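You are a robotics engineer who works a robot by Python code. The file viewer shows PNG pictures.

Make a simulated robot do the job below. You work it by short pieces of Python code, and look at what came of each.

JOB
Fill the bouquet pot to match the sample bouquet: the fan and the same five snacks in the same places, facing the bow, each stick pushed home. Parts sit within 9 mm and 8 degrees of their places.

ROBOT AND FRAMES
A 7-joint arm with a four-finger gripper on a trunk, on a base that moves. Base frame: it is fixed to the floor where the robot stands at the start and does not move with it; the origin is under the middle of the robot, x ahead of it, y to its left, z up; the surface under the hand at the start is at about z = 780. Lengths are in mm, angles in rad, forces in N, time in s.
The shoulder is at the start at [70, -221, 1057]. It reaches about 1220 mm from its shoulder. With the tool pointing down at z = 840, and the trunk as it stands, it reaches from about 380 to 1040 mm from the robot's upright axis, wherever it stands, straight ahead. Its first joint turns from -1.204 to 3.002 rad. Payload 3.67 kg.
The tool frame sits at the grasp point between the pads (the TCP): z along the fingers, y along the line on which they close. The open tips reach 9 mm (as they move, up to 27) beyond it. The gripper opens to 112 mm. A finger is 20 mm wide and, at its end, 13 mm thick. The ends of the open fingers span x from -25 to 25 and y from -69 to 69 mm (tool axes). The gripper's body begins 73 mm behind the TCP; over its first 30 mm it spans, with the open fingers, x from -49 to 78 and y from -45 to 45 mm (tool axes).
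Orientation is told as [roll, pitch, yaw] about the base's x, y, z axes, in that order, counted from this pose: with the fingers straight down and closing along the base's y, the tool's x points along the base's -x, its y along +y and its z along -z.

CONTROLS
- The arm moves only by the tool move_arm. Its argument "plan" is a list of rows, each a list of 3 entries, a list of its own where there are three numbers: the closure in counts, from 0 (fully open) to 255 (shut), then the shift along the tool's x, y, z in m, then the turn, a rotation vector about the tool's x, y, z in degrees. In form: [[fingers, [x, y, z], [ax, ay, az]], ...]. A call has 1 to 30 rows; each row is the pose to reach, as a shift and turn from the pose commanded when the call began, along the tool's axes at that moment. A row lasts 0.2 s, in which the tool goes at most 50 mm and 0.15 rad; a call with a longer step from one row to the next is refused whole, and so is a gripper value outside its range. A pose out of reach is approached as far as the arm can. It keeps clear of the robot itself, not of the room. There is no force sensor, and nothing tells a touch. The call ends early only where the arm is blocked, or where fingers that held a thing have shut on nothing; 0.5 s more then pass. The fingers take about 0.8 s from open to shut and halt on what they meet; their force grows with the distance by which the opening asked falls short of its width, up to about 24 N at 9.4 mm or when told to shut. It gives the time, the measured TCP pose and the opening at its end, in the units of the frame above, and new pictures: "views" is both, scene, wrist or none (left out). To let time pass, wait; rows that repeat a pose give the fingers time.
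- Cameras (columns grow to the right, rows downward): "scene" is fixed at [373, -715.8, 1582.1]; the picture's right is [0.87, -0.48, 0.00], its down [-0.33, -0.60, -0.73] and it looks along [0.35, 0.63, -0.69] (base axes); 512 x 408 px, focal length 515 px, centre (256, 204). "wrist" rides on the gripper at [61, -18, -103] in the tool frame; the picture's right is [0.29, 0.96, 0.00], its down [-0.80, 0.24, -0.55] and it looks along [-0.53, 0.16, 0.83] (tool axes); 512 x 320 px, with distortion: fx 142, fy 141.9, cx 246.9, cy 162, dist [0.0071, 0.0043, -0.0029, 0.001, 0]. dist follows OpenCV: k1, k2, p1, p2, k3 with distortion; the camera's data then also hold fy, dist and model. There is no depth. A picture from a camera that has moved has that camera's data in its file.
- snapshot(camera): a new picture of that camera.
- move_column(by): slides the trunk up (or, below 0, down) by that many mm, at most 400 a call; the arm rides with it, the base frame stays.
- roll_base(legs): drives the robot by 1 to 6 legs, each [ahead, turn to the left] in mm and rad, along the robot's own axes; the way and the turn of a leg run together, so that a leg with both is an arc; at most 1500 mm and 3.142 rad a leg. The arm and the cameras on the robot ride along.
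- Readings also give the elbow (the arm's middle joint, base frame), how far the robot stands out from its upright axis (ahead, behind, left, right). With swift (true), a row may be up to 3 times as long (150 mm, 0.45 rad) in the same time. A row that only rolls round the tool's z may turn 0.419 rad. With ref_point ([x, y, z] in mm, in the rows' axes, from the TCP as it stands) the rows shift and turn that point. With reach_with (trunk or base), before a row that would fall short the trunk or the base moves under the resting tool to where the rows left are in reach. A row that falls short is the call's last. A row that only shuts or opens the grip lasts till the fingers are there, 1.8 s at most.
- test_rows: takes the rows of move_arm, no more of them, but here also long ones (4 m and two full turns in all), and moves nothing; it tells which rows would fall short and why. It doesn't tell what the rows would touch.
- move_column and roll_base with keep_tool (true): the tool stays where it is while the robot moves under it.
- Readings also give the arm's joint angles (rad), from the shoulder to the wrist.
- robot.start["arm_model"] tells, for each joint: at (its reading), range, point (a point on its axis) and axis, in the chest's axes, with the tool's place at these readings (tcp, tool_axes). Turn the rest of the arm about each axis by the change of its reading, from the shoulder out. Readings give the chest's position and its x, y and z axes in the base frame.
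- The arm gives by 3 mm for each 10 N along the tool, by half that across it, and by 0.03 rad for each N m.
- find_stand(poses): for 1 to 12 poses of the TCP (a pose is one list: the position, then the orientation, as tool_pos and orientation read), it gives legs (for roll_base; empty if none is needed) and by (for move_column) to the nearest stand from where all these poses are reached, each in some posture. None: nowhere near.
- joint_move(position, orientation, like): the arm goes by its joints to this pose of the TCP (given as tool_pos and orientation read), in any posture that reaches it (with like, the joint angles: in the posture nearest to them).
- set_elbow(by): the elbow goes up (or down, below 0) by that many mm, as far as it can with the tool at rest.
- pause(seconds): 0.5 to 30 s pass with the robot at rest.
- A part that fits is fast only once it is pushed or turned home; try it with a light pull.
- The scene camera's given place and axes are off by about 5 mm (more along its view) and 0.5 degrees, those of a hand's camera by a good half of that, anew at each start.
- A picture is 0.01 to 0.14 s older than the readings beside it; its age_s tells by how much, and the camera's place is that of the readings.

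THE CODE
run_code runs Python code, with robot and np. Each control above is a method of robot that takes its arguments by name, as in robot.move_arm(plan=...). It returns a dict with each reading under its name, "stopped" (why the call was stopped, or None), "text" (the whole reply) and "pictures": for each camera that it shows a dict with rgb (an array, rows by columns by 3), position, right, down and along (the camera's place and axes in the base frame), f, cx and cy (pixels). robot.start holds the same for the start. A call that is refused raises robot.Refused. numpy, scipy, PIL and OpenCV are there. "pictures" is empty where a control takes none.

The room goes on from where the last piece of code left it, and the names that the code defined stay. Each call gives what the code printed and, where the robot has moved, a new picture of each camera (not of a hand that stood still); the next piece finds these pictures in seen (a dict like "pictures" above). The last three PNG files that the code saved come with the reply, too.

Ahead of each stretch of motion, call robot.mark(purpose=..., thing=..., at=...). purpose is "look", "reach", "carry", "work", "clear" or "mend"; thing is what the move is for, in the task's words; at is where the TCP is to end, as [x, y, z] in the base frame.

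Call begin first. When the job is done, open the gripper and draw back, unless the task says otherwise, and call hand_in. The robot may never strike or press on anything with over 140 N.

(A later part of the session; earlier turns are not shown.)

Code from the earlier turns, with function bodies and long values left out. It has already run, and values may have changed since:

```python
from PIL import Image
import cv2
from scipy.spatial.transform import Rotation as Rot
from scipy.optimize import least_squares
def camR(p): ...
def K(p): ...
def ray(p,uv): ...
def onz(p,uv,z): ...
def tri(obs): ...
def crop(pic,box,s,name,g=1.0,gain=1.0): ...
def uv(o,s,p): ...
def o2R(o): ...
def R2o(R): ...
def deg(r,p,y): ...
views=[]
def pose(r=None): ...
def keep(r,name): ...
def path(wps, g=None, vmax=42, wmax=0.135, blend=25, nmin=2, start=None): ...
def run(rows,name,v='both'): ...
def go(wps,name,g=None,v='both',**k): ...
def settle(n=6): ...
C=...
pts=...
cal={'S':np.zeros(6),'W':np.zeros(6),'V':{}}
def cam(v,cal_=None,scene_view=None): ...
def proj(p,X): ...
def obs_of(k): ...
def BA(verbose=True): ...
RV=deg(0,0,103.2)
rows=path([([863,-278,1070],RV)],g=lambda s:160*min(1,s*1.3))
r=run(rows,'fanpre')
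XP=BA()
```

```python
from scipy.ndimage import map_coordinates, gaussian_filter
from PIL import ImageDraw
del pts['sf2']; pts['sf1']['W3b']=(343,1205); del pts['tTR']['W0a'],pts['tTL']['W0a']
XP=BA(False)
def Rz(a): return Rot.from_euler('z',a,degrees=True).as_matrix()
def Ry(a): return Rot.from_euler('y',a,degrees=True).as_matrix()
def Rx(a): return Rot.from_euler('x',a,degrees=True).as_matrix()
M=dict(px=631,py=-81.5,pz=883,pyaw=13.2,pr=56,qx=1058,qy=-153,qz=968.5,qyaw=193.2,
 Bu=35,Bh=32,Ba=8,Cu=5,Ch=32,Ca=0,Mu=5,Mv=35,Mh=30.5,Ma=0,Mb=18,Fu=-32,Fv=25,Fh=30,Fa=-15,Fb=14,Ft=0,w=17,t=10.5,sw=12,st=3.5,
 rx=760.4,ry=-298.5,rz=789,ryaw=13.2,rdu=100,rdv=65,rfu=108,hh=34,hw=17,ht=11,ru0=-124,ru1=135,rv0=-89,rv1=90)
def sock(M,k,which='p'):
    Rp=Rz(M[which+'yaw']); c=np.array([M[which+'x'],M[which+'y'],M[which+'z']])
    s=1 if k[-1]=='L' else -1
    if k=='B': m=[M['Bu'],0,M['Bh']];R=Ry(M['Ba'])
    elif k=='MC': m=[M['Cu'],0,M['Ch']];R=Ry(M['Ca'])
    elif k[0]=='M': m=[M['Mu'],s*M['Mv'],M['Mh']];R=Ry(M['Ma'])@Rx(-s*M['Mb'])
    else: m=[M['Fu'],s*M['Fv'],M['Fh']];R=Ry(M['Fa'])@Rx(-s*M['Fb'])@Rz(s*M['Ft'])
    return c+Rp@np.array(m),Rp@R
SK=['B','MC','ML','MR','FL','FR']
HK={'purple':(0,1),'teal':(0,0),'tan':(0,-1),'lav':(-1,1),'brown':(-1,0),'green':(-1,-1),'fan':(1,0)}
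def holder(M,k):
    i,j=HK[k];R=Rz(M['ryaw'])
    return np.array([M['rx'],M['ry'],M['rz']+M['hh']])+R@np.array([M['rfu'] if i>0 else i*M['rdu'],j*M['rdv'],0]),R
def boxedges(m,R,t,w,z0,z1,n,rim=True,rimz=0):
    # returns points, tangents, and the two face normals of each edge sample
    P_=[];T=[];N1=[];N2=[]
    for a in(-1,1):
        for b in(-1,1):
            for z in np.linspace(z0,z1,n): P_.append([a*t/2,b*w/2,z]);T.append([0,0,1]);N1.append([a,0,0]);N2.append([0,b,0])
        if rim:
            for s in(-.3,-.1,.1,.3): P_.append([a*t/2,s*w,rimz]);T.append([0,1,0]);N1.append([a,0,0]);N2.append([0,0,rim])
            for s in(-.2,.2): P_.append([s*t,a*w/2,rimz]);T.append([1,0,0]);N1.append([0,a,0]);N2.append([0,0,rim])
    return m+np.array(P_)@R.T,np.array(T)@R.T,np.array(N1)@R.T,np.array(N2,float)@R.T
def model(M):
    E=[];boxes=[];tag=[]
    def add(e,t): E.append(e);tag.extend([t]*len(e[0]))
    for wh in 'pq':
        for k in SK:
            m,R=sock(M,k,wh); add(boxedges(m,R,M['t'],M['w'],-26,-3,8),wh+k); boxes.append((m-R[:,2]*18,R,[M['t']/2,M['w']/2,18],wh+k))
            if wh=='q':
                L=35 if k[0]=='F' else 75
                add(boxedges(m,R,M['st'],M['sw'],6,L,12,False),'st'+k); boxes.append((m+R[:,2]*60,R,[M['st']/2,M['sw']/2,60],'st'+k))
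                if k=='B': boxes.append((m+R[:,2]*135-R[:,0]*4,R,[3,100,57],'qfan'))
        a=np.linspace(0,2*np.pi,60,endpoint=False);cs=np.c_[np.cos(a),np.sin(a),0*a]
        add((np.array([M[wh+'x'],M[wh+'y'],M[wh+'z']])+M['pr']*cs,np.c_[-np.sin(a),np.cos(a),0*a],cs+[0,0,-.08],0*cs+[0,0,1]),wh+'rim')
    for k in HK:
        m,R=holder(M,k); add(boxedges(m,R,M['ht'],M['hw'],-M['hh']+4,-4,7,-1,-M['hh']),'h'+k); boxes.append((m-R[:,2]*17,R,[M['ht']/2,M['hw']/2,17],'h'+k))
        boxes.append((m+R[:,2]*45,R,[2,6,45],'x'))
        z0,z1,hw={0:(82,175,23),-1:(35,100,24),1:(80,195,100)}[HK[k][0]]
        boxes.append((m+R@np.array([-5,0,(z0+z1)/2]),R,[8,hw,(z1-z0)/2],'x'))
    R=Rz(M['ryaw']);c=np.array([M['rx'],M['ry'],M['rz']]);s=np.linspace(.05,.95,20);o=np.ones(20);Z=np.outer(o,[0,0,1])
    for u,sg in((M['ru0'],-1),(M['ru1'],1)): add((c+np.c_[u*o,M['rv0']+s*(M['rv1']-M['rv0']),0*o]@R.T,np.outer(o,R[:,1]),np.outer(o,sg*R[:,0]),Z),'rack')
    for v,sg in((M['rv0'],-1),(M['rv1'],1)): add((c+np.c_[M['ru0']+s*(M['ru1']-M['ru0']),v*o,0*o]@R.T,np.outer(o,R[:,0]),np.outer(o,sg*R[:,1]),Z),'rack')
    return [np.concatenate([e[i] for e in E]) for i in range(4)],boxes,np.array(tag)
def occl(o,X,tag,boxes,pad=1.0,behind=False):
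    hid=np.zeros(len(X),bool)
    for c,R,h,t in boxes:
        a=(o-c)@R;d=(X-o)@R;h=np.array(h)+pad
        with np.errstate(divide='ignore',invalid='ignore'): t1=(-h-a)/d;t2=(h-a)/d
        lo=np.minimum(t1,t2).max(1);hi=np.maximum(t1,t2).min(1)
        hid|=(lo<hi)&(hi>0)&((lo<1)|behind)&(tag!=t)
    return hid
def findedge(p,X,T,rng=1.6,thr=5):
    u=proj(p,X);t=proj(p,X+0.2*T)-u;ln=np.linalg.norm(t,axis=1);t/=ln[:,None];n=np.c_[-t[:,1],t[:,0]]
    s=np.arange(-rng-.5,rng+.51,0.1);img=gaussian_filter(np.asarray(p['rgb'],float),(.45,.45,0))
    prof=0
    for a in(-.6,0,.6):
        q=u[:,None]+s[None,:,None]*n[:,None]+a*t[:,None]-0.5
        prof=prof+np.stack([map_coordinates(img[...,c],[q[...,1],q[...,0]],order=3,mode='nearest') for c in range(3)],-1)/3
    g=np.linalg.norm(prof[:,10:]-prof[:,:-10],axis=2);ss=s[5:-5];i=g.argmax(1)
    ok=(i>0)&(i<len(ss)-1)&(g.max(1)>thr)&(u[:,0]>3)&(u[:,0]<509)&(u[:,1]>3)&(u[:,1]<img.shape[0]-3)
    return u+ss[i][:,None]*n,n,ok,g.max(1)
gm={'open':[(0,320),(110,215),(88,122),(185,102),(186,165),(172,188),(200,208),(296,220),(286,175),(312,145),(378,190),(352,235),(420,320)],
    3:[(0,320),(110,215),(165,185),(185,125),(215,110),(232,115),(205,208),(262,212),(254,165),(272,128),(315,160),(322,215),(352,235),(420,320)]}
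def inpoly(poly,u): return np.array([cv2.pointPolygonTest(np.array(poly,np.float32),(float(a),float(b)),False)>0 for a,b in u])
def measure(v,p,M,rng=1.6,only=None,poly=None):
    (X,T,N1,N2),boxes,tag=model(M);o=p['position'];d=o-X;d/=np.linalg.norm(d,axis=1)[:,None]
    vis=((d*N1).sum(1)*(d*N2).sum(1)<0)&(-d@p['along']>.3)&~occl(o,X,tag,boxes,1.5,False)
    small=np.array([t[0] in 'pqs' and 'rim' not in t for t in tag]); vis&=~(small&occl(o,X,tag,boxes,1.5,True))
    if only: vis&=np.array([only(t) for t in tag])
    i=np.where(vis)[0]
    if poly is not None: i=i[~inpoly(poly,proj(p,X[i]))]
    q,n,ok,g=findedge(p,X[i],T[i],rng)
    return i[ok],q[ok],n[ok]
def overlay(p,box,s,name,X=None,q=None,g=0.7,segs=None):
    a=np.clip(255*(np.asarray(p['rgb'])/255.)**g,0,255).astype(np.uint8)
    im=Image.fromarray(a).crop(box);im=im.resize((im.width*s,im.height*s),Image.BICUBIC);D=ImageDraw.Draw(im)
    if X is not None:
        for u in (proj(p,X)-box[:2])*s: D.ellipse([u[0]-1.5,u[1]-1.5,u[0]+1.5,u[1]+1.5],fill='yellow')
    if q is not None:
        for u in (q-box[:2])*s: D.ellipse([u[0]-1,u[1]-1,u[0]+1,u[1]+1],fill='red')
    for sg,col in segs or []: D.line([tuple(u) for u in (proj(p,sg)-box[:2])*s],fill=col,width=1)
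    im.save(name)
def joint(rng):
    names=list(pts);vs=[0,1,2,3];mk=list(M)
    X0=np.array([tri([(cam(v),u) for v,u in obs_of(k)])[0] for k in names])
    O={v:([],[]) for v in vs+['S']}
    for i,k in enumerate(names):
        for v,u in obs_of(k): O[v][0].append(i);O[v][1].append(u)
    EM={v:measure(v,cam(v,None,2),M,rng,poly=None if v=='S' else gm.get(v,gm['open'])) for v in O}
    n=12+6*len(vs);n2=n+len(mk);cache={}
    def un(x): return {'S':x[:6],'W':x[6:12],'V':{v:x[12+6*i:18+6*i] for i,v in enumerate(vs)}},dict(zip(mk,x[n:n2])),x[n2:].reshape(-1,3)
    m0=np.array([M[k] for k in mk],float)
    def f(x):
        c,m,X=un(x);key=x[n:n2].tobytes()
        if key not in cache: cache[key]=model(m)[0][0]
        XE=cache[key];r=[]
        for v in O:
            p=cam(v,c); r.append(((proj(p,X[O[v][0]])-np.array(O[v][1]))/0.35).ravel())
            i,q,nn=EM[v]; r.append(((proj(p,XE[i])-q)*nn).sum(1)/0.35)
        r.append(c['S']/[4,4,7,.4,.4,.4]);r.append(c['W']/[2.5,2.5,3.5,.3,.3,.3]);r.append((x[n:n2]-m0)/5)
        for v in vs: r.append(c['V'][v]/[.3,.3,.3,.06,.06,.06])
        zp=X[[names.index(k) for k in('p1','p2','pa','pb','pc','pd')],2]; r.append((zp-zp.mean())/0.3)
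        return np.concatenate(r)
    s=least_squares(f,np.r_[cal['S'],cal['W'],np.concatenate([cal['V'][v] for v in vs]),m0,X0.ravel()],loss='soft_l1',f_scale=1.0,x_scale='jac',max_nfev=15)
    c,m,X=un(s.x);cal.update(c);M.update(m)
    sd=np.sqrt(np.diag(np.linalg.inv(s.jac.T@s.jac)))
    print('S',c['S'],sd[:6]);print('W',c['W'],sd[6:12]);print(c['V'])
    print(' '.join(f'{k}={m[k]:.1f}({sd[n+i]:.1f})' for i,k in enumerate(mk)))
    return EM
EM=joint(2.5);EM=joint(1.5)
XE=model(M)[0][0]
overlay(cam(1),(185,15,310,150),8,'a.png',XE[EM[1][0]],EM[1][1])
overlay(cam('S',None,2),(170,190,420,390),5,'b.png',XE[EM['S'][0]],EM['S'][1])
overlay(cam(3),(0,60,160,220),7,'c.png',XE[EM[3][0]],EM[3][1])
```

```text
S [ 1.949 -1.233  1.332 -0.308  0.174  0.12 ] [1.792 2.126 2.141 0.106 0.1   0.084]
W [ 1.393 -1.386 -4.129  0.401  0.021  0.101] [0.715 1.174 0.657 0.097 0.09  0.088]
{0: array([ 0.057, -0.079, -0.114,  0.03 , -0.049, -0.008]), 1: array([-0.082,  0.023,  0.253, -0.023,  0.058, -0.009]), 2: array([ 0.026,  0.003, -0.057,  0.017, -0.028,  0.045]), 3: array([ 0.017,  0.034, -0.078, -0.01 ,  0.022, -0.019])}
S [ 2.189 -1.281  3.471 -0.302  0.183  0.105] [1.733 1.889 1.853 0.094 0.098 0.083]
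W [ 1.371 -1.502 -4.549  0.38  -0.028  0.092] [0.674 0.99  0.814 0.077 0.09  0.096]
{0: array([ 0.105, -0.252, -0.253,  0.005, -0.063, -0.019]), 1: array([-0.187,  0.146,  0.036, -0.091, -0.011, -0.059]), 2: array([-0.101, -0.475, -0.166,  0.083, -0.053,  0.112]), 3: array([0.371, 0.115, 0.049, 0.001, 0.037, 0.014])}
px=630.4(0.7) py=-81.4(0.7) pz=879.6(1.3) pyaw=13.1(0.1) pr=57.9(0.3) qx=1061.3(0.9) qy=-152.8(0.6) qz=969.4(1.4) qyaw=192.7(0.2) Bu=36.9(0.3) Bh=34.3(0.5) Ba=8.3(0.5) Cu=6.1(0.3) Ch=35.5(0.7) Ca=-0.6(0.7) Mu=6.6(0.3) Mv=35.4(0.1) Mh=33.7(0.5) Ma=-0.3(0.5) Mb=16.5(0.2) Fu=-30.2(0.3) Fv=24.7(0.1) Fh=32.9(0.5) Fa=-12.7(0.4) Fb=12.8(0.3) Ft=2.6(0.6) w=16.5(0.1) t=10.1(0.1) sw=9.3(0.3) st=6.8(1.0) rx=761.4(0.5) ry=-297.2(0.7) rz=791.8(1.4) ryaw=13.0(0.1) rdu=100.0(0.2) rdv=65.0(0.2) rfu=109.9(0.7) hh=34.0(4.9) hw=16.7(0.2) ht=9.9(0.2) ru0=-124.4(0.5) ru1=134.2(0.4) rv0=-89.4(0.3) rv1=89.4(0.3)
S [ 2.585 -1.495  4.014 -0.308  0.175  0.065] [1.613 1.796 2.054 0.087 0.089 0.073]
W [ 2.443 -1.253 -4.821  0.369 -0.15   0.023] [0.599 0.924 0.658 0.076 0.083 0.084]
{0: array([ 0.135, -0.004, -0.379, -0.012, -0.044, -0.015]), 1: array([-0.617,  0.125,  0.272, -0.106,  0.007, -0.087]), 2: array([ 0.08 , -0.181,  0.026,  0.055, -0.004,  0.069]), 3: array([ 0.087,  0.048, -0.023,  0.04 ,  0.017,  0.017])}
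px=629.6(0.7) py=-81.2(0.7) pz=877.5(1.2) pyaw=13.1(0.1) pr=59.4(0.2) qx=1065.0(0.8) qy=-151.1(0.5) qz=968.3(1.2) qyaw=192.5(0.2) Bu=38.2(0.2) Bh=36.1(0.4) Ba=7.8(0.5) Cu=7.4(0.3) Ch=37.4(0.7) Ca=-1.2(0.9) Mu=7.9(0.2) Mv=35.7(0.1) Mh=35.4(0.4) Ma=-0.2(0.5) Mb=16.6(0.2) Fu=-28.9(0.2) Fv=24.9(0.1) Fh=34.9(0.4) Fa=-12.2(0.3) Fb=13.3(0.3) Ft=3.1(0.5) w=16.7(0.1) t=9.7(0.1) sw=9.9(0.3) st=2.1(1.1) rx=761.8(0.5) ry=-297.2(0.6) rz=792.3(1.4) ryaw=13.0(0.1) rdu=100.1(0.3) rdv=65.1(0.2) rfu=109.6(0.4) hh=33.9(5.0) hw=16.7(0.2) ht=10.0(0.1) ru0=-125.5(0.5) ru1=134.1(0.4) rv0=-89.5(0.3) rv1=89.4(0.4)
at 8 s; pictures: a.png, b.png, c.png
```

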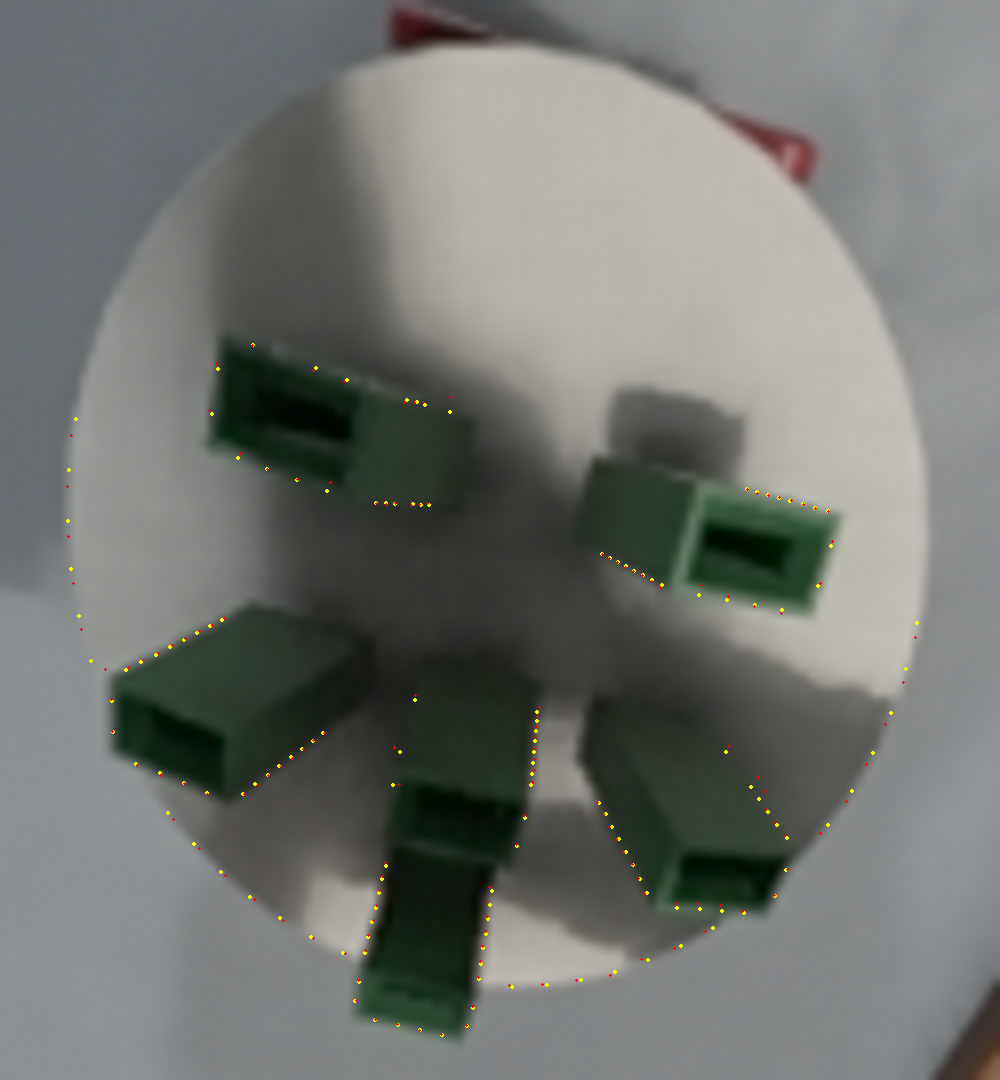

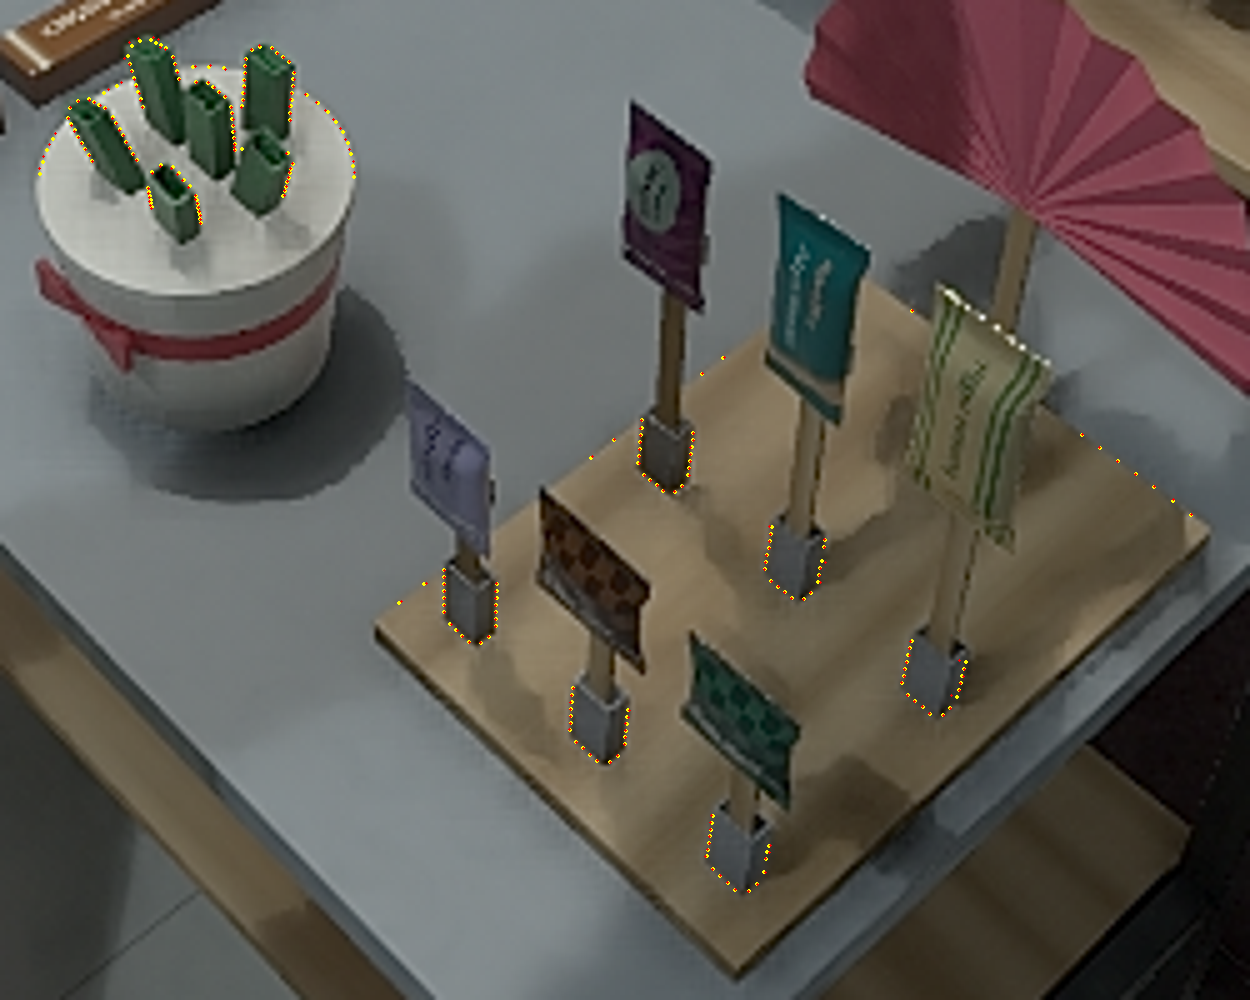

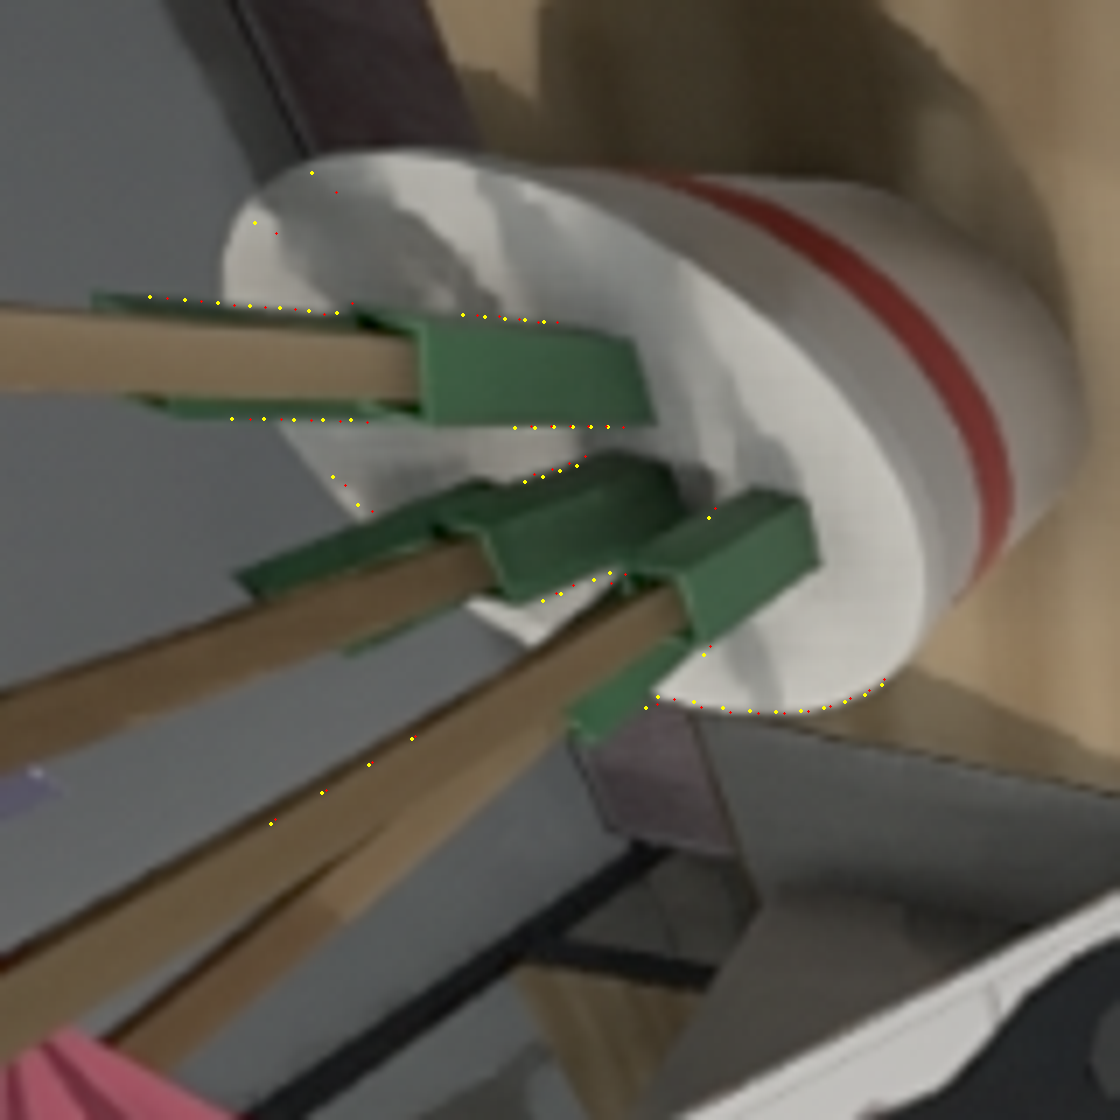

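```python
def measure(v,p,M,rng=1.6,only=None,poly=None):
    (X,T,N1,N2),boxes,tag=model(M);o=p['position'];d=o-X;d/=np.linalg.norm(d,axis=1)[:,None]
    isrim=np.array(['rim' in t or t=='rack' for t in tag])
    vis=(((d*N1).sum(1)*(d*N2).sum(1)<0)|isrim)&(-d@p['along']>.3)&~occl(o,X,tag,boxes,1.5,False)
    for grp in('pq','s'):
        small=np.array([t[0] in grp and 'rim' not in t for t in tag]); vis&=~(small&occl(o,X,tag,[b for b in boxes if b[3][0] in grp],1.5,True))
    if only: vis&=np.array([only(t) for t in tag])
    i=np.where(vis)[0]
    if poly is not None: i=i[~inpoly(poly,proj(p,X[i]))]
    q,n,ok,g=findedge(p,X[i],T[i],rng,7)
    return i[ok],q[ok],n[ok]
def wire(m,R,t,w,z0,z1,col='yellow'):
    c=np.array([[-1,-1],[1,-1],[1,1],[-1,1],[-1,-1]])*[t/2,w/2]
    a=m+np.c_[c,np.full(5,z0)]@R.T;b=m+np.c_[c,np.full(5,z1)]@R.T
    return [(a,col),(b,col)]+[(np.array([a[i],b[i]]),col) for i in range(4)]
M.update(px=631,py=-81.3,pz=881,pr=57,qx=1062,qy=-152,qz=969,Bu=36,Bh=33.5,Cu=5.5,Ch=34,Mu=5.5,Mh=32.5,Fu=-31,Fh=32,sw=11,st=3)
for rg in(3,2,1.5,1.2): EM=joint(rg)
def allw(wh):
    sg=[]
    for k in SK:
        m,R=sock(M,k,wh);sg+=wire(m,R,M['t'],M['w'],-34,0)
        if wh=='q': sg+=wire(m,R,M['st'],M['sw'],0,60 if k[0]=='F' else 110,'cyan')
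    a=np.linspace(0,2*np.pi,60);sg.append((np.array([M[wh+'x'],M[wh+'y'],M[wh+'z']])+M['pr']*np.c_[np.cos(a),np.sin(a),0*a],'red'))
    return sg
overlay(cam(1),(185,15,310,150),8,'a.png',segs=allw('p'))
overlay(cam(2),(170,80,300,200),8,'b.png',segs=allw('q'))
overlay(cam(3),(0,60,160,220),7,'c.png',segs=allw('q'))
```

```text
S [ 2.753 -1.745  6.022 -0.297  0.18   0.047] [1.537 1.721 2.431 0.085 0.085 0.073]
W [ 2.368 -1.178 -4.716  0.346 -0.163  0.043] [0.811 0.932 0.726 0.072 0.079 0.078]
{0: array([ 0.172, -0.082, -0.495, -0.012, -0.057,  0.037]), 1: array([-0.948,  0.29 ,  0.053, -0.148, -0.006, -0.092]), 2: array([-0.074, -0.014,  0.   ,  0.033, -0.022,  0.023]), 3: array([ 0.824, -0.081,  0.898,  0.026,  0.032,  0.02 ])}
px=630.4(0.8) py=-81.4(1.0) pz=878.2(1.2) pyaw=13.1(0.1) pr=59.2(0.2) qx=1064.0(0.9) qy=-151.6(0.9) qz=969.1(1.1) qyaw=192.4(0.2) Bu=37.6(0.2) Bh=36.2(0.3) Ba=7.5(0.3) Cu=7.9(0.2) Ch=35.9(0.6) Ca=0.1(0.7) Mu=7.2(0.2) Mv=35.5(0.1) Mh=35.5(0.3) Ma=-0.2(0.3) Mb=16.7(0.1) Fu=-29.6(0.2) Fv=24.9(0.1) Fh=35.0(0.3) Fa=-13.4(0.4) Fb=13.6(0.3) Ft=2.5(0.6) w=16.8(0.1) t=9.6(0.1) sw=9.9(0.2) st=3.9(0.5) rx=761.6(0.7) ry=-296.9(0.9) rz=793.1(1.5) ryaw=13.0(0.1) rdu=99.7(0.3) rdv=64.7(0.2) rfu=109.0(0.5) hh=33.8(5.0) hw=16.4(0.2) ht=9.7(0.1) ru0=-125.3(0.5) ru1=133.7(0.5) rv0=-89.7(0.3) rv1=89.5(0.3)
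S [ 2.343 -0.797  3.403 -0.27   0.168  0.069] [1.493 1.583 2.202 0.08  0.083 0.069]
W [ 2.773 -1.493 -4.716  0.343 -0.157  0.043] [0.534 0.861 0.64  0.069 0.079 0.076]
{0: array([ 0.201,  0.038, -1.457, -0.016, -0.069,  0.004]), 1: array([-0.404,  0.24 , -0.091, -0.085,  0.002, -0.092]), 2: array([ 0.068, -0.123,  0.079,  0.055, -0.005,  0.044]), 3: array([ 0.056, -0.211,  0.93 ,  0.039,  0.059,  0.012])}
px=629.2(0.7) py=-80.9(0.7) pz=876.9(1.1) pyaw=13.1(0.1) pr=59.8(0.2) qx=1065.9(0.9) qy=-150.6(0.5) qz=967.6(1.1) qyaw=192.5(0.1) Bu=38.1(0.2) Bh=36.8(0.3) Ba=7.0(0.2) Cu=8.0(0.2) Ch=37.2(0.4) Ca=-0.6(0.4) Mu=8.0(0.1) Mv=35.8(0.1) Mh=35.9(0.3) Ma=-0.1(0.3) Mb=16.7(0.1) Fu=-29.0(0.1) Fv=24.9(0.1) Fh=35.6(0.3) Fa=-12.2(0.4) Fb=13.6(0.2) Ft=3.1(0.5) w=16.7(0.1) t=9.7(0.1) sw=9.8(0.2) st=3.3(0.4) rx=761.5(0.6) ry=-297.1(0.6) rz=791.8(1.3) ryaw=13.0(0.1) rdu=100.2(0.3) rdv=65.1(0.2) rfu=109.3(0.4) hh=33.9(5.0) hw=16.7(0.2) ht=9.9(0.1) ru0=-125.7(0.4) ru1=134.1(0.4) rv0=-89.9(0.3) rv1=90.0(0.3)
S [ 1.618  0.26   1.96  -0.247  0.193  0.09 ] [1.428 1.54  1.878 0.078 0.081 0.068]
W [ 2.897 -2.248 -4.836  0.32  -0.17   0.05 ] [0.529 0.847 0.653 0.067 0.081 0.077]
{0: array([ 0.067,  0.065, -1.624, -0.023, -0.064, -0.004]), 1: array([-0.179,  0.237, -0.077, -0.07 ,  0.001, -0.086]), 2: array([ 0.074, -0.137,  0.064,  0.067, -0.014,  0.053]), 3: array([ 0.044, -0.171,  0.977,  0.036,  0.09 ,  0.016])}
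px=628.7(0.7) py=-80.8(0.6) pz=876.1(1.0) pyaw=13.1(0.1) pr=59.9(0.1) qx=1066.5(0.8) qy=-150.6(0.5) qz=966.6(1.0) qyaw=192.4(0.1) Bu=38.2(0.2) Bh=36.9(0.3) Ba=6.9(0.2) Cu=7.9(0.2) Ch=37.2(0.4) Ca=-0.4(0.5) Mu=8.1(0.1) Mv=35.9(0.1) Mh=35.8(0.2) Ma=-0.0(0.3) Mb=16.6(0.1) Fu=-29.1(0.1) Fv=25.0(0.1) Fh=35.5(0.3) Fa=-12.8(0.4) Fb=13.6(0.2) Ft=2.6(0.5) w=16.8(0.1) t=9.7(0.1) sw=9.8(0.2) st=3.2(0.4) rx=761.1(0.6) ry=-297.5(0.7) rz=790.9(1.2) ryaw=13.0(0.1) rdu=100.4(0.2) rdv=65.2(0.2) rfu=109.7(0.4) hh=33.9(5.0) hw=16.8(0.2) ht=9.9(0.1) ru0=-125.6(0.3) ru1=134.3(0.4) rv0=-90.0(0.2) rv1=90.2(0.3)
S [ 1.465  0.788  2.21  -0.229  0.205  0.082] [1.419 1.545 1.871 0.078 0.08  0.069]
W [ 2.869 -2.388 -4.593  0.322 -0.171  0.055] [0.527 0.85  0.668 0.069 0.079 0.077]
{0: array([ 0.065,  0.079, -1.585, -0.031, -0.061, -0.008]), 1: array([-0.167,  0.208, -0.076, -0.072, -0.001, -0.086]), 2: array([ 0.065, -0.152,  0.067,  0.088, -0.01 ,  0.053]), 3: array([ 0.046, -0.153,  0.851,  0.039,  0.08 ,  0.022])}
px=628.8(0.7) py=-80.9(0.6) pz=875.7(1.0) pyaw=13.2(0.1) pr=60.0(0.1) qx=1066.7(0.8) qy=-150.7(0.5) qz=966.4(1.0) qyaw=192.3(0.1) Bu=38.1(0.2) Bh=36.9(0.3) Ba=6.9(0.2) Cu=7.9(0.2) Ch=37.3(0.4) Ca=-0.3(0.5) Mu=8.0(0.1) Mv=35.9(0.1) Mh=35.9(0.2) Ma=0.1(0.3) Mb=16.6(0.1) Fu=-29.1(0.1) Fv=25.0(0.1) Fh=35.6(0.2) Fa=-12.9(0.4) Fb=13.5(0.2) Ft=2.7(0.5) w=16.8(0.1) t=9.7(0.1) sw=9.7(0.2) st=3.3(0.4) rx=761.2(0.6) ry=-297.5(0.6) rz=790.6(1.2) ryaw=13.0(0.1) rdu=100.4(0.2) rdv=65.3(0.2) rfu=109.7(0.4) hh=33.9(5.0) hw=16.8(0.2) ht=9.9(0.1) ru0=-125.5(0.3) ru1=134.4(0.4) rv0=-90.0(0.2) rv1=90.2(0.3)
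at 8 s; pictures: a.png, b.png, c.png
```

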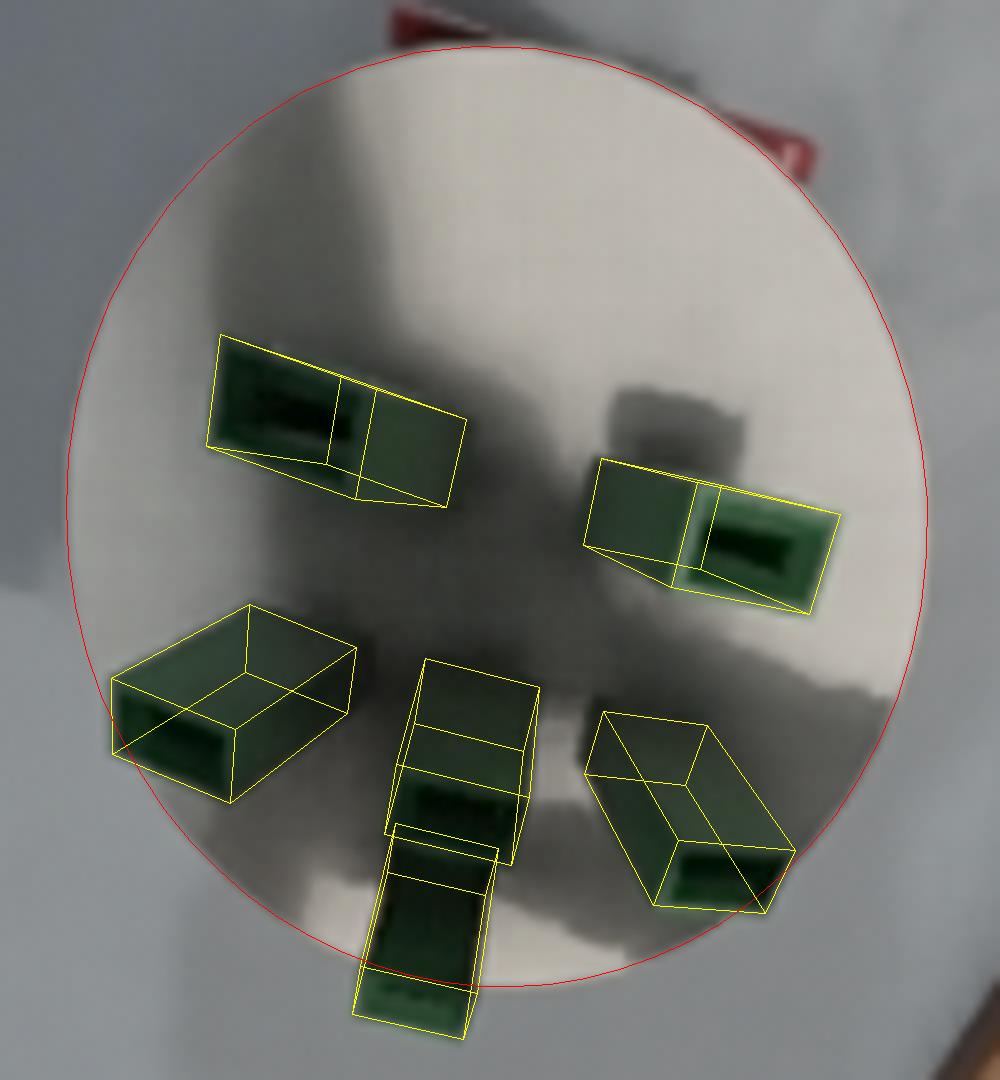

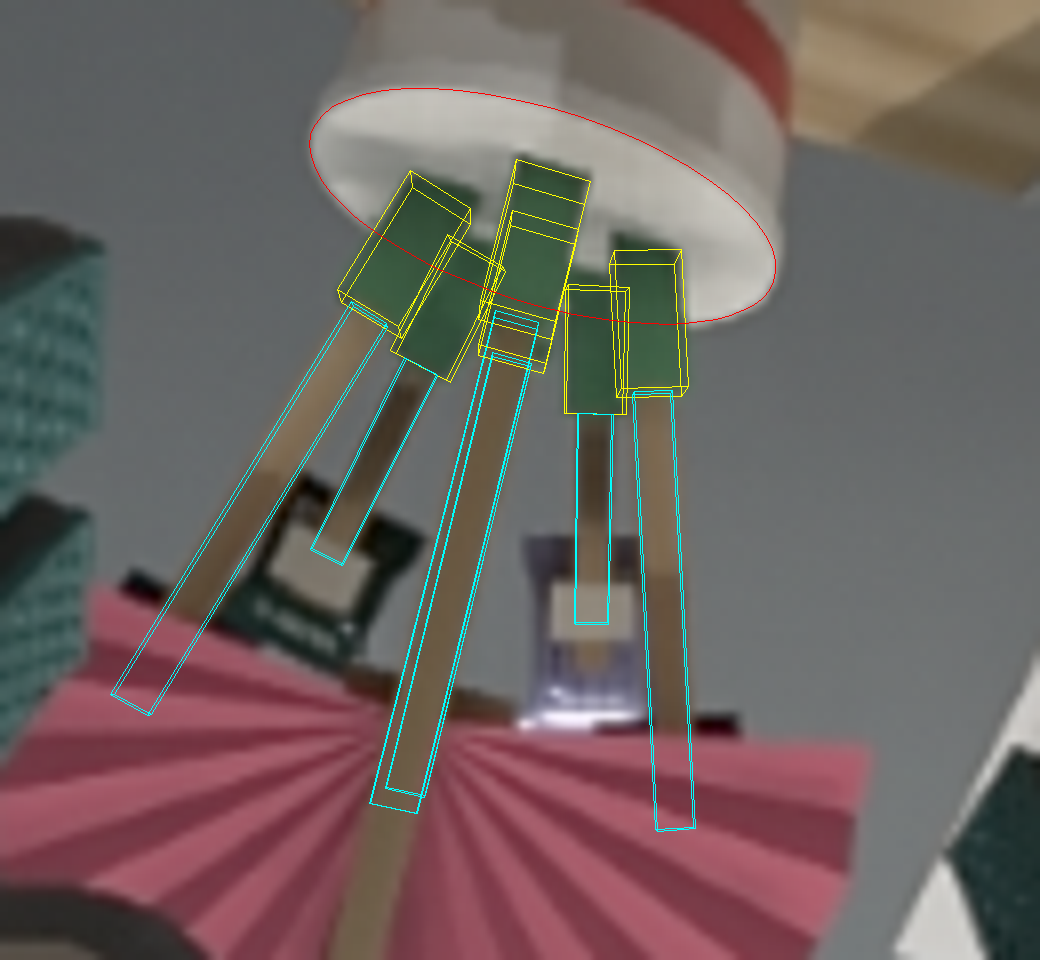

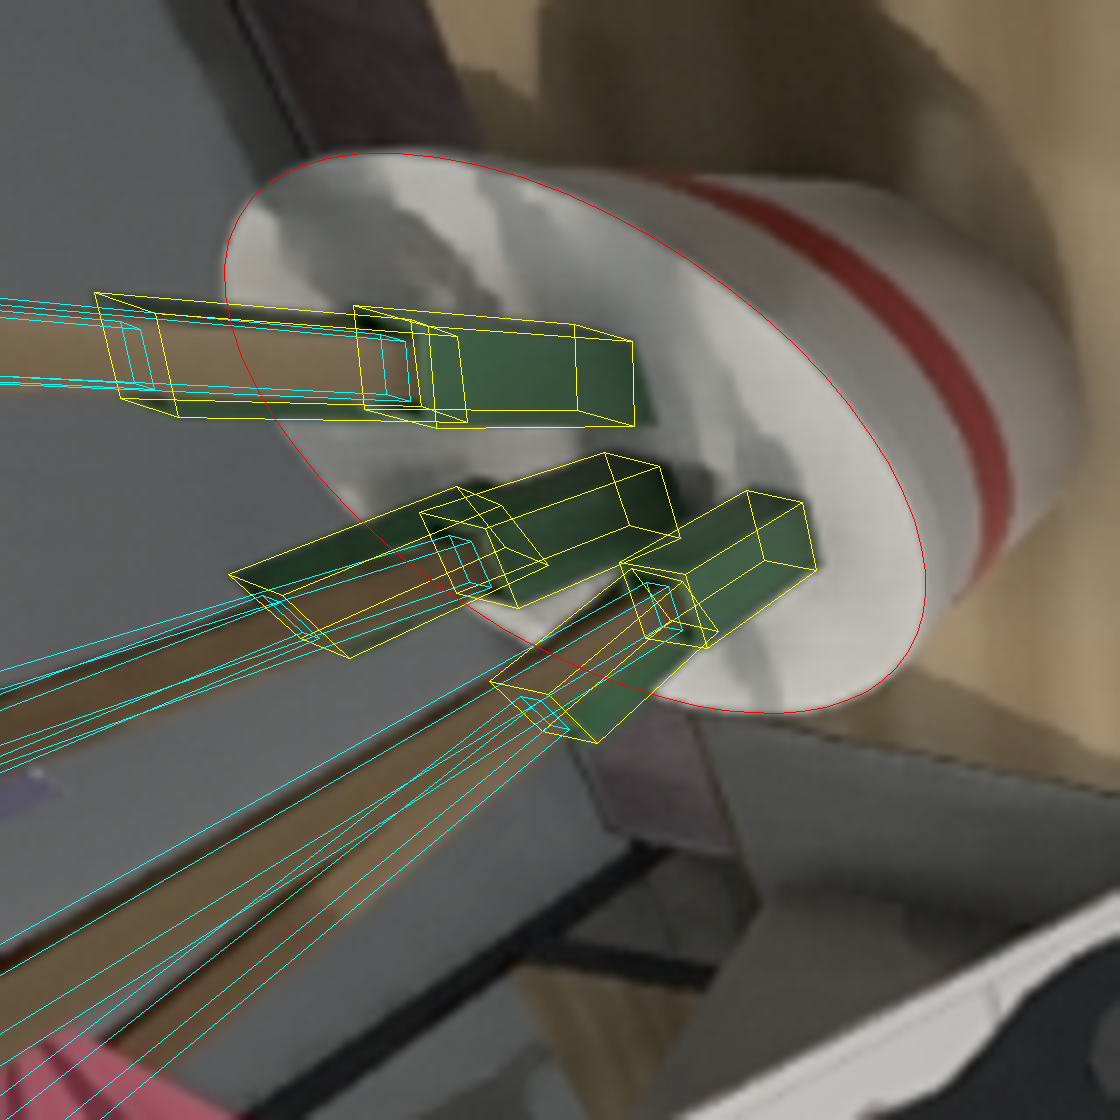

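```python
def padsegs(v,zt):
    w=views[v];o=w['open']/2;sg=[]
    for s in(-1,1):
        for x0,x1 in((5,25),(-25,-5)):
            sg.append((w['p']+np.array([[x0,s*o,zt],[x1,s*o,zt],[x1,s*o,zt-38],[x0,s*o,zt-38],[x0,s*o,zt]])@w['R'].T,'yellow'))
    return sg
overlay(cam(0),(120,90,370,240),5,'a.png',segs=padsegs(0,9))
sg=padsegs(3,26)
for k in HK:
    m,R=holder(M,k);sg+=wire(m,R,10,17,-34,0,'red')+wire(m,R,3,10,0,{0:110,-1:70,1:165}[HK[k][0]],'cyan')
overlay(cam(3),(195,40,395,210),6,'b.png',segs=sg)
def onplane(p,u,m,R,off=0):
    r=ray(p,u);n=R[:,0];t=((m+off*n-p['position'])@n)/(r@n);return R.T@(p['position']+t*r-m)+[0,0,m[2]]
m,R=holder(M,'fan')
r_=ray(cam(3),uv((215,40),8,(250,735)));o=cam(3)['position'];t=((m-o)@R[:,1])/(r_@R[:,1]);print('stick top',R.T@(o+t*r_-m)+[0,0,m[2]],m)
for q in[(325,610),(325,715),(383,515),(265,805),(377,400),(268,885)]:
    X=onz(cam(3),uv((215,40),8,q),1014);print(q,R.T@(X-m))
Se=lambda q:uv((240,170),6,q)
for q in[(815,370),(1083,595),(552,235),(775,83),(858,122)]: print('fan',onplane(cam('S'),Se(q),m,R,-3))
cor={'purple':[(338,238),(436,317),(423,497),(326,425)],'teal':[(514,350),(626,418),(587,630),(498,555)],'tan':[(706,460),(843,558),(793,783),(668,690)],'lav':[(68,577),(168,657),(166,790),(73,700)],'green':[(411,877),(541,990),(526,1092),(398,977)]}
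for k in cor:
    m,R=holder(M,k);print(k,m,[onplane(cam('S'),Se(q),m,R,-9).round(1) for q in cor[k]])
for k,h in(('tTR','teal'),('tTL','teal'),('tBR','teal'),('kBR','tan'),('kBL','tan'),('brBR','brown'),('brBL','brown'),('fanC','fan')):
    m,R=holder(M,h);X,e=tri([(cam(v),u) for v,u in obs_of(k)]);print(k,R.T@(X-m)+[0,0,m[2]],e)
```

```text
stick top [ -6.243   0.    992.05 ] [ 868.085 -272.883  824.58 ]
(325, 610) [ -8.736 -28.73  189.42 ]
(325, 715) [-13.589 -14.344 189.42 ]
(383, 515) [-12.16  -42.732 189.42 ]
(265, 805) [ -9.333   1.923 189.42 ]
(377, 400) [ -6.682 -55.35  189.42 ]
(268, 885) [-13.87   15.165 189.42 ]
fan [ -3.     -0.545 915.321]
fan [ -3.    -98.386 900.29 ]
fan [ -3.    100.46  897.807]
fan [  -3.      32.194 1006.747]
fan [  -3.       4.126 1010.894]
purple [ 746.522 -233.939  824.58 ] [array([ -9. ,  22.6, 981.4]), array([ -9. , -14.9, 978.7]), array([ -9. , -17.5, 906.5]), array([ -9. ,  21.6, 905.2])]
teal [ 761.184 -297.53   824.58 ] [array([ -9. ,  22.9, 987.1]), array([ -9. , -15.3, 991.5]), array([ -9. , -14.8, 904.2]), array([ -9. ,  18.7, 906.6])]
tan [ 775.845 -361.122  824.58 ] [array([ -9. ,  24.4, 996.7]), array([ -9. , -18.6, 996.8]), array([ -9. , -21.1, 906.7]), array([ -9. ,  21.5, 905.3])]
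lav [ 648.709 -256.491  824.58 ] [array([ -9. ,  23.1, 915.8]), array([ -9. , -17.3, 918.7]), array([ -9., -18., 859.]), array([ -9. ,  21.3, 862. ])]
green [ 678.032 -383.674  824.58 ] [array([ -9. ,  22.9, 914.8]), array([ -9. , -21.2, 914.7]), array([ -9. , -22.3, 868.2]), array([ -9. ,  23. , 868.5])]
tTR [-12.261 -18.096 995.54 ] [0.6679684617431204, 0.6679684617430205]
tTL [-15.138  17.736 994.698] [0.6559792180096239, 0.6559792180094822]
tBR [-12.24  -17.291 908.96 ] [0.2770042810814838, 0.27700428108155556]
kBR [ -9.605 -21.316 907.602] [0.06909440741119989, 0.06909440741109645]
kBL [-10.773  20.946 907.816] [0.4761665617390891, 0.4761665617391344]
brBR [ -7.388 -23.496 869.508] [0.3906387183538358, 0.3906387183537538]
brBL [ -9.373  23.127 871.529] [0.061010249281320365, 0.06101024928146896]
fanC [ -4.57   -0.463 916.279] [0.6983350169855032, 0.816620602633156, 0.8472971800678243]
at 8 s; pictures: a.png, b.png
```

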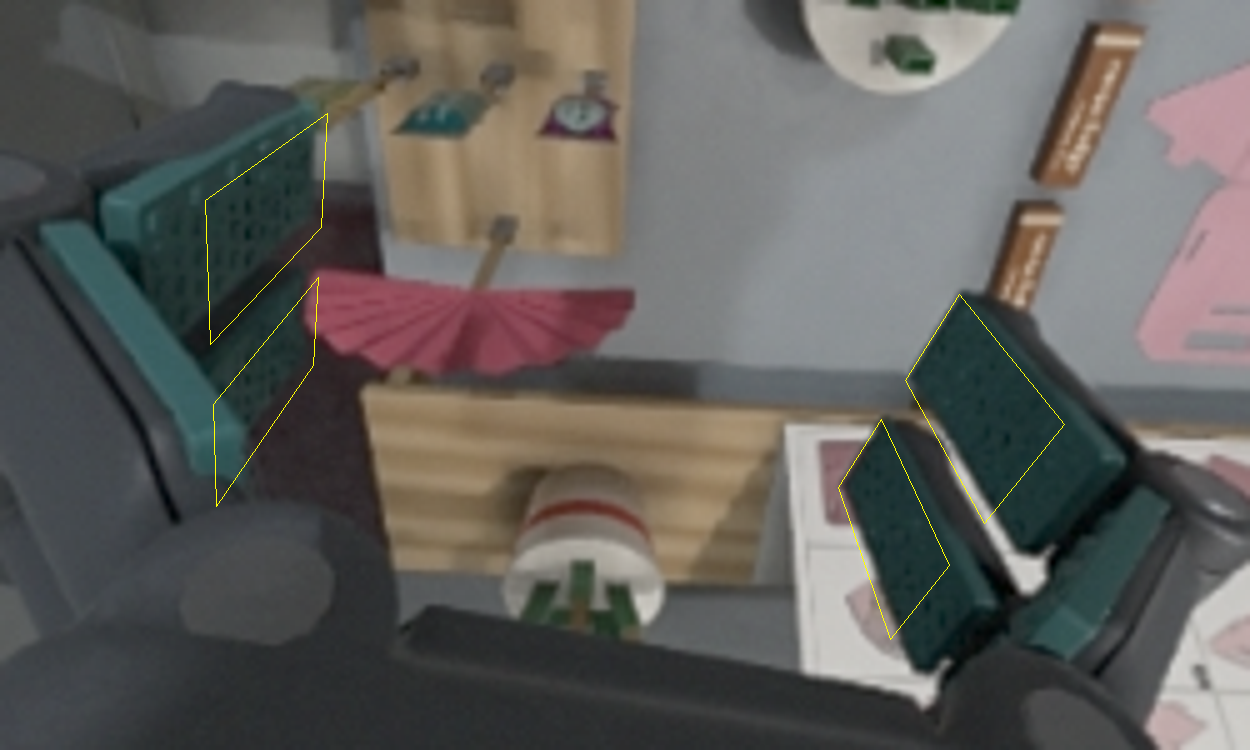

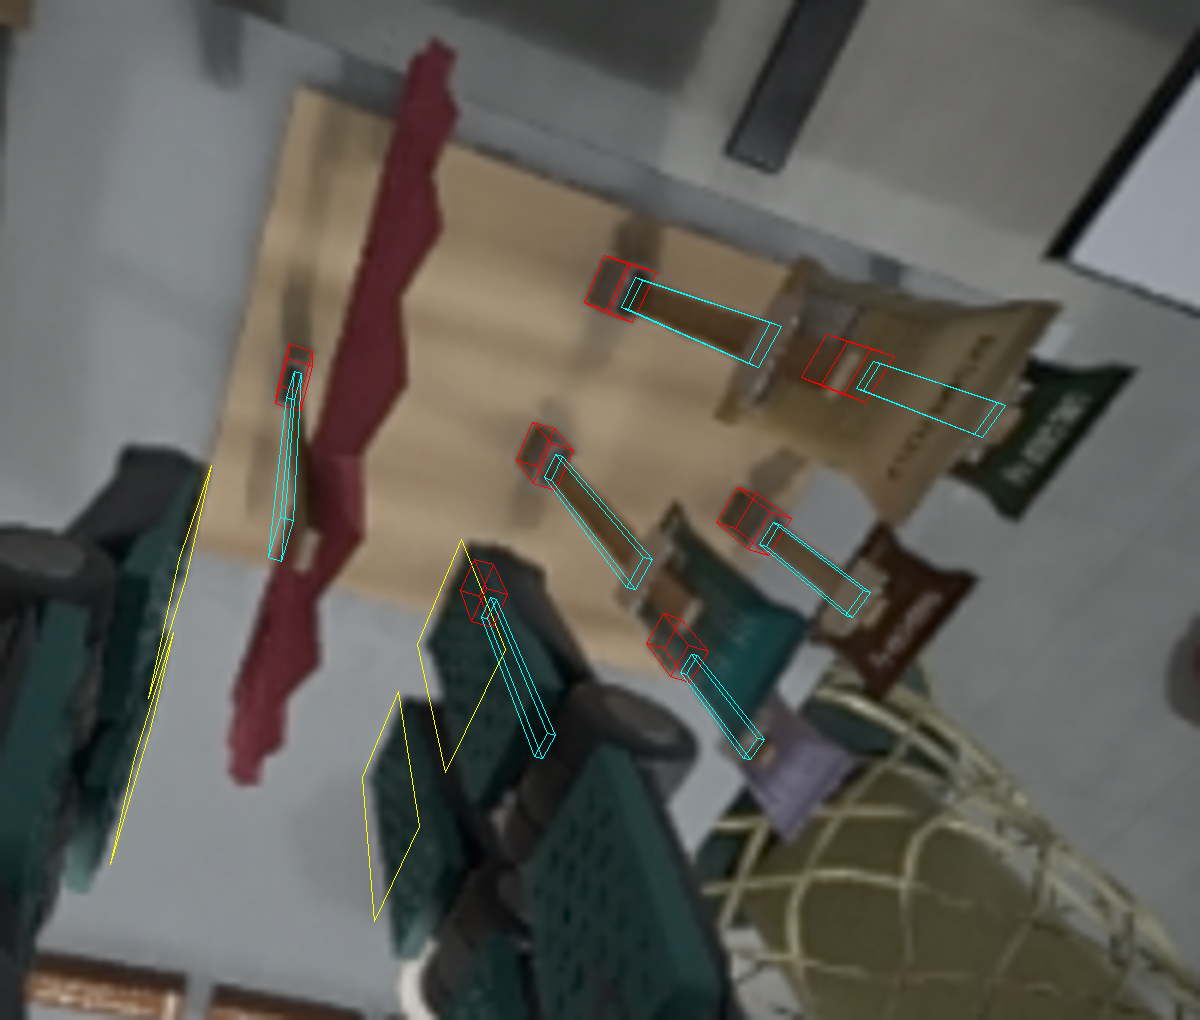

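```python
TS=np.array([[0,-1,0],[-1,0,0],[0,0,-1.]]).T   # tool axes in a stick's frame (back, left, up)
m,R=holder(M,'fan');RV=R@TS;print(np.degrees(R2o(RV)))
G=m+R@[-3,10,0];G[2]=999
robot.mark(purpose="reach",thing="fan",at=G.tolist());print(G)
r=go([(G,RV)],'fanat',g=175,vmax=28)
```

```text
[  0.      0.    102.983]
[ 862.915 -263.813  999.   ]
fanat 4 rows 4 t 9.4 [862.8, -263.9, 999.6] [  0.172   0.057 102.961] open 34.7 stopped None q [2.353, 0.426, 0.503, 1.405, -0.698, -1.196, -1.395]
at 9 s; pictures: scene, wrist
```

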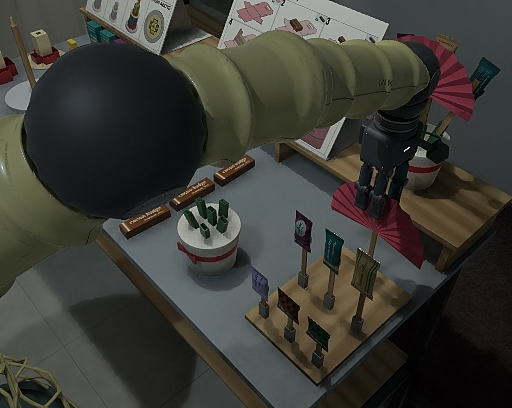

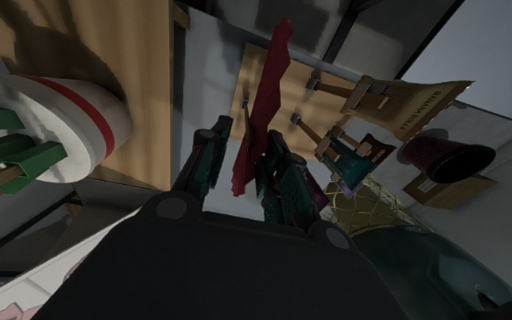

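```python
Z3=[0,0,0]
r=run([[215,Z3,Z3],[255,Z3,Z3]],'fangrip');settle(3)
crop(views[-1]['wrist'],(170,20,330,220),5,'a.png',0.55)
crop(views[-1]['scene'],(320,140,440,290),7,'b.png',0.65)
```

```text
fangrip 5 rows 2 t 10.3 [862.4, -264.2, 999.8] [  0.172   0.057 102.961] open 8.6 stopped None q [2.354, 0.426, 0.503, 1.405, -0.698, -1.196, -1.396]
at 10 s; pictures: scene, wrist, a.png, b.png
```

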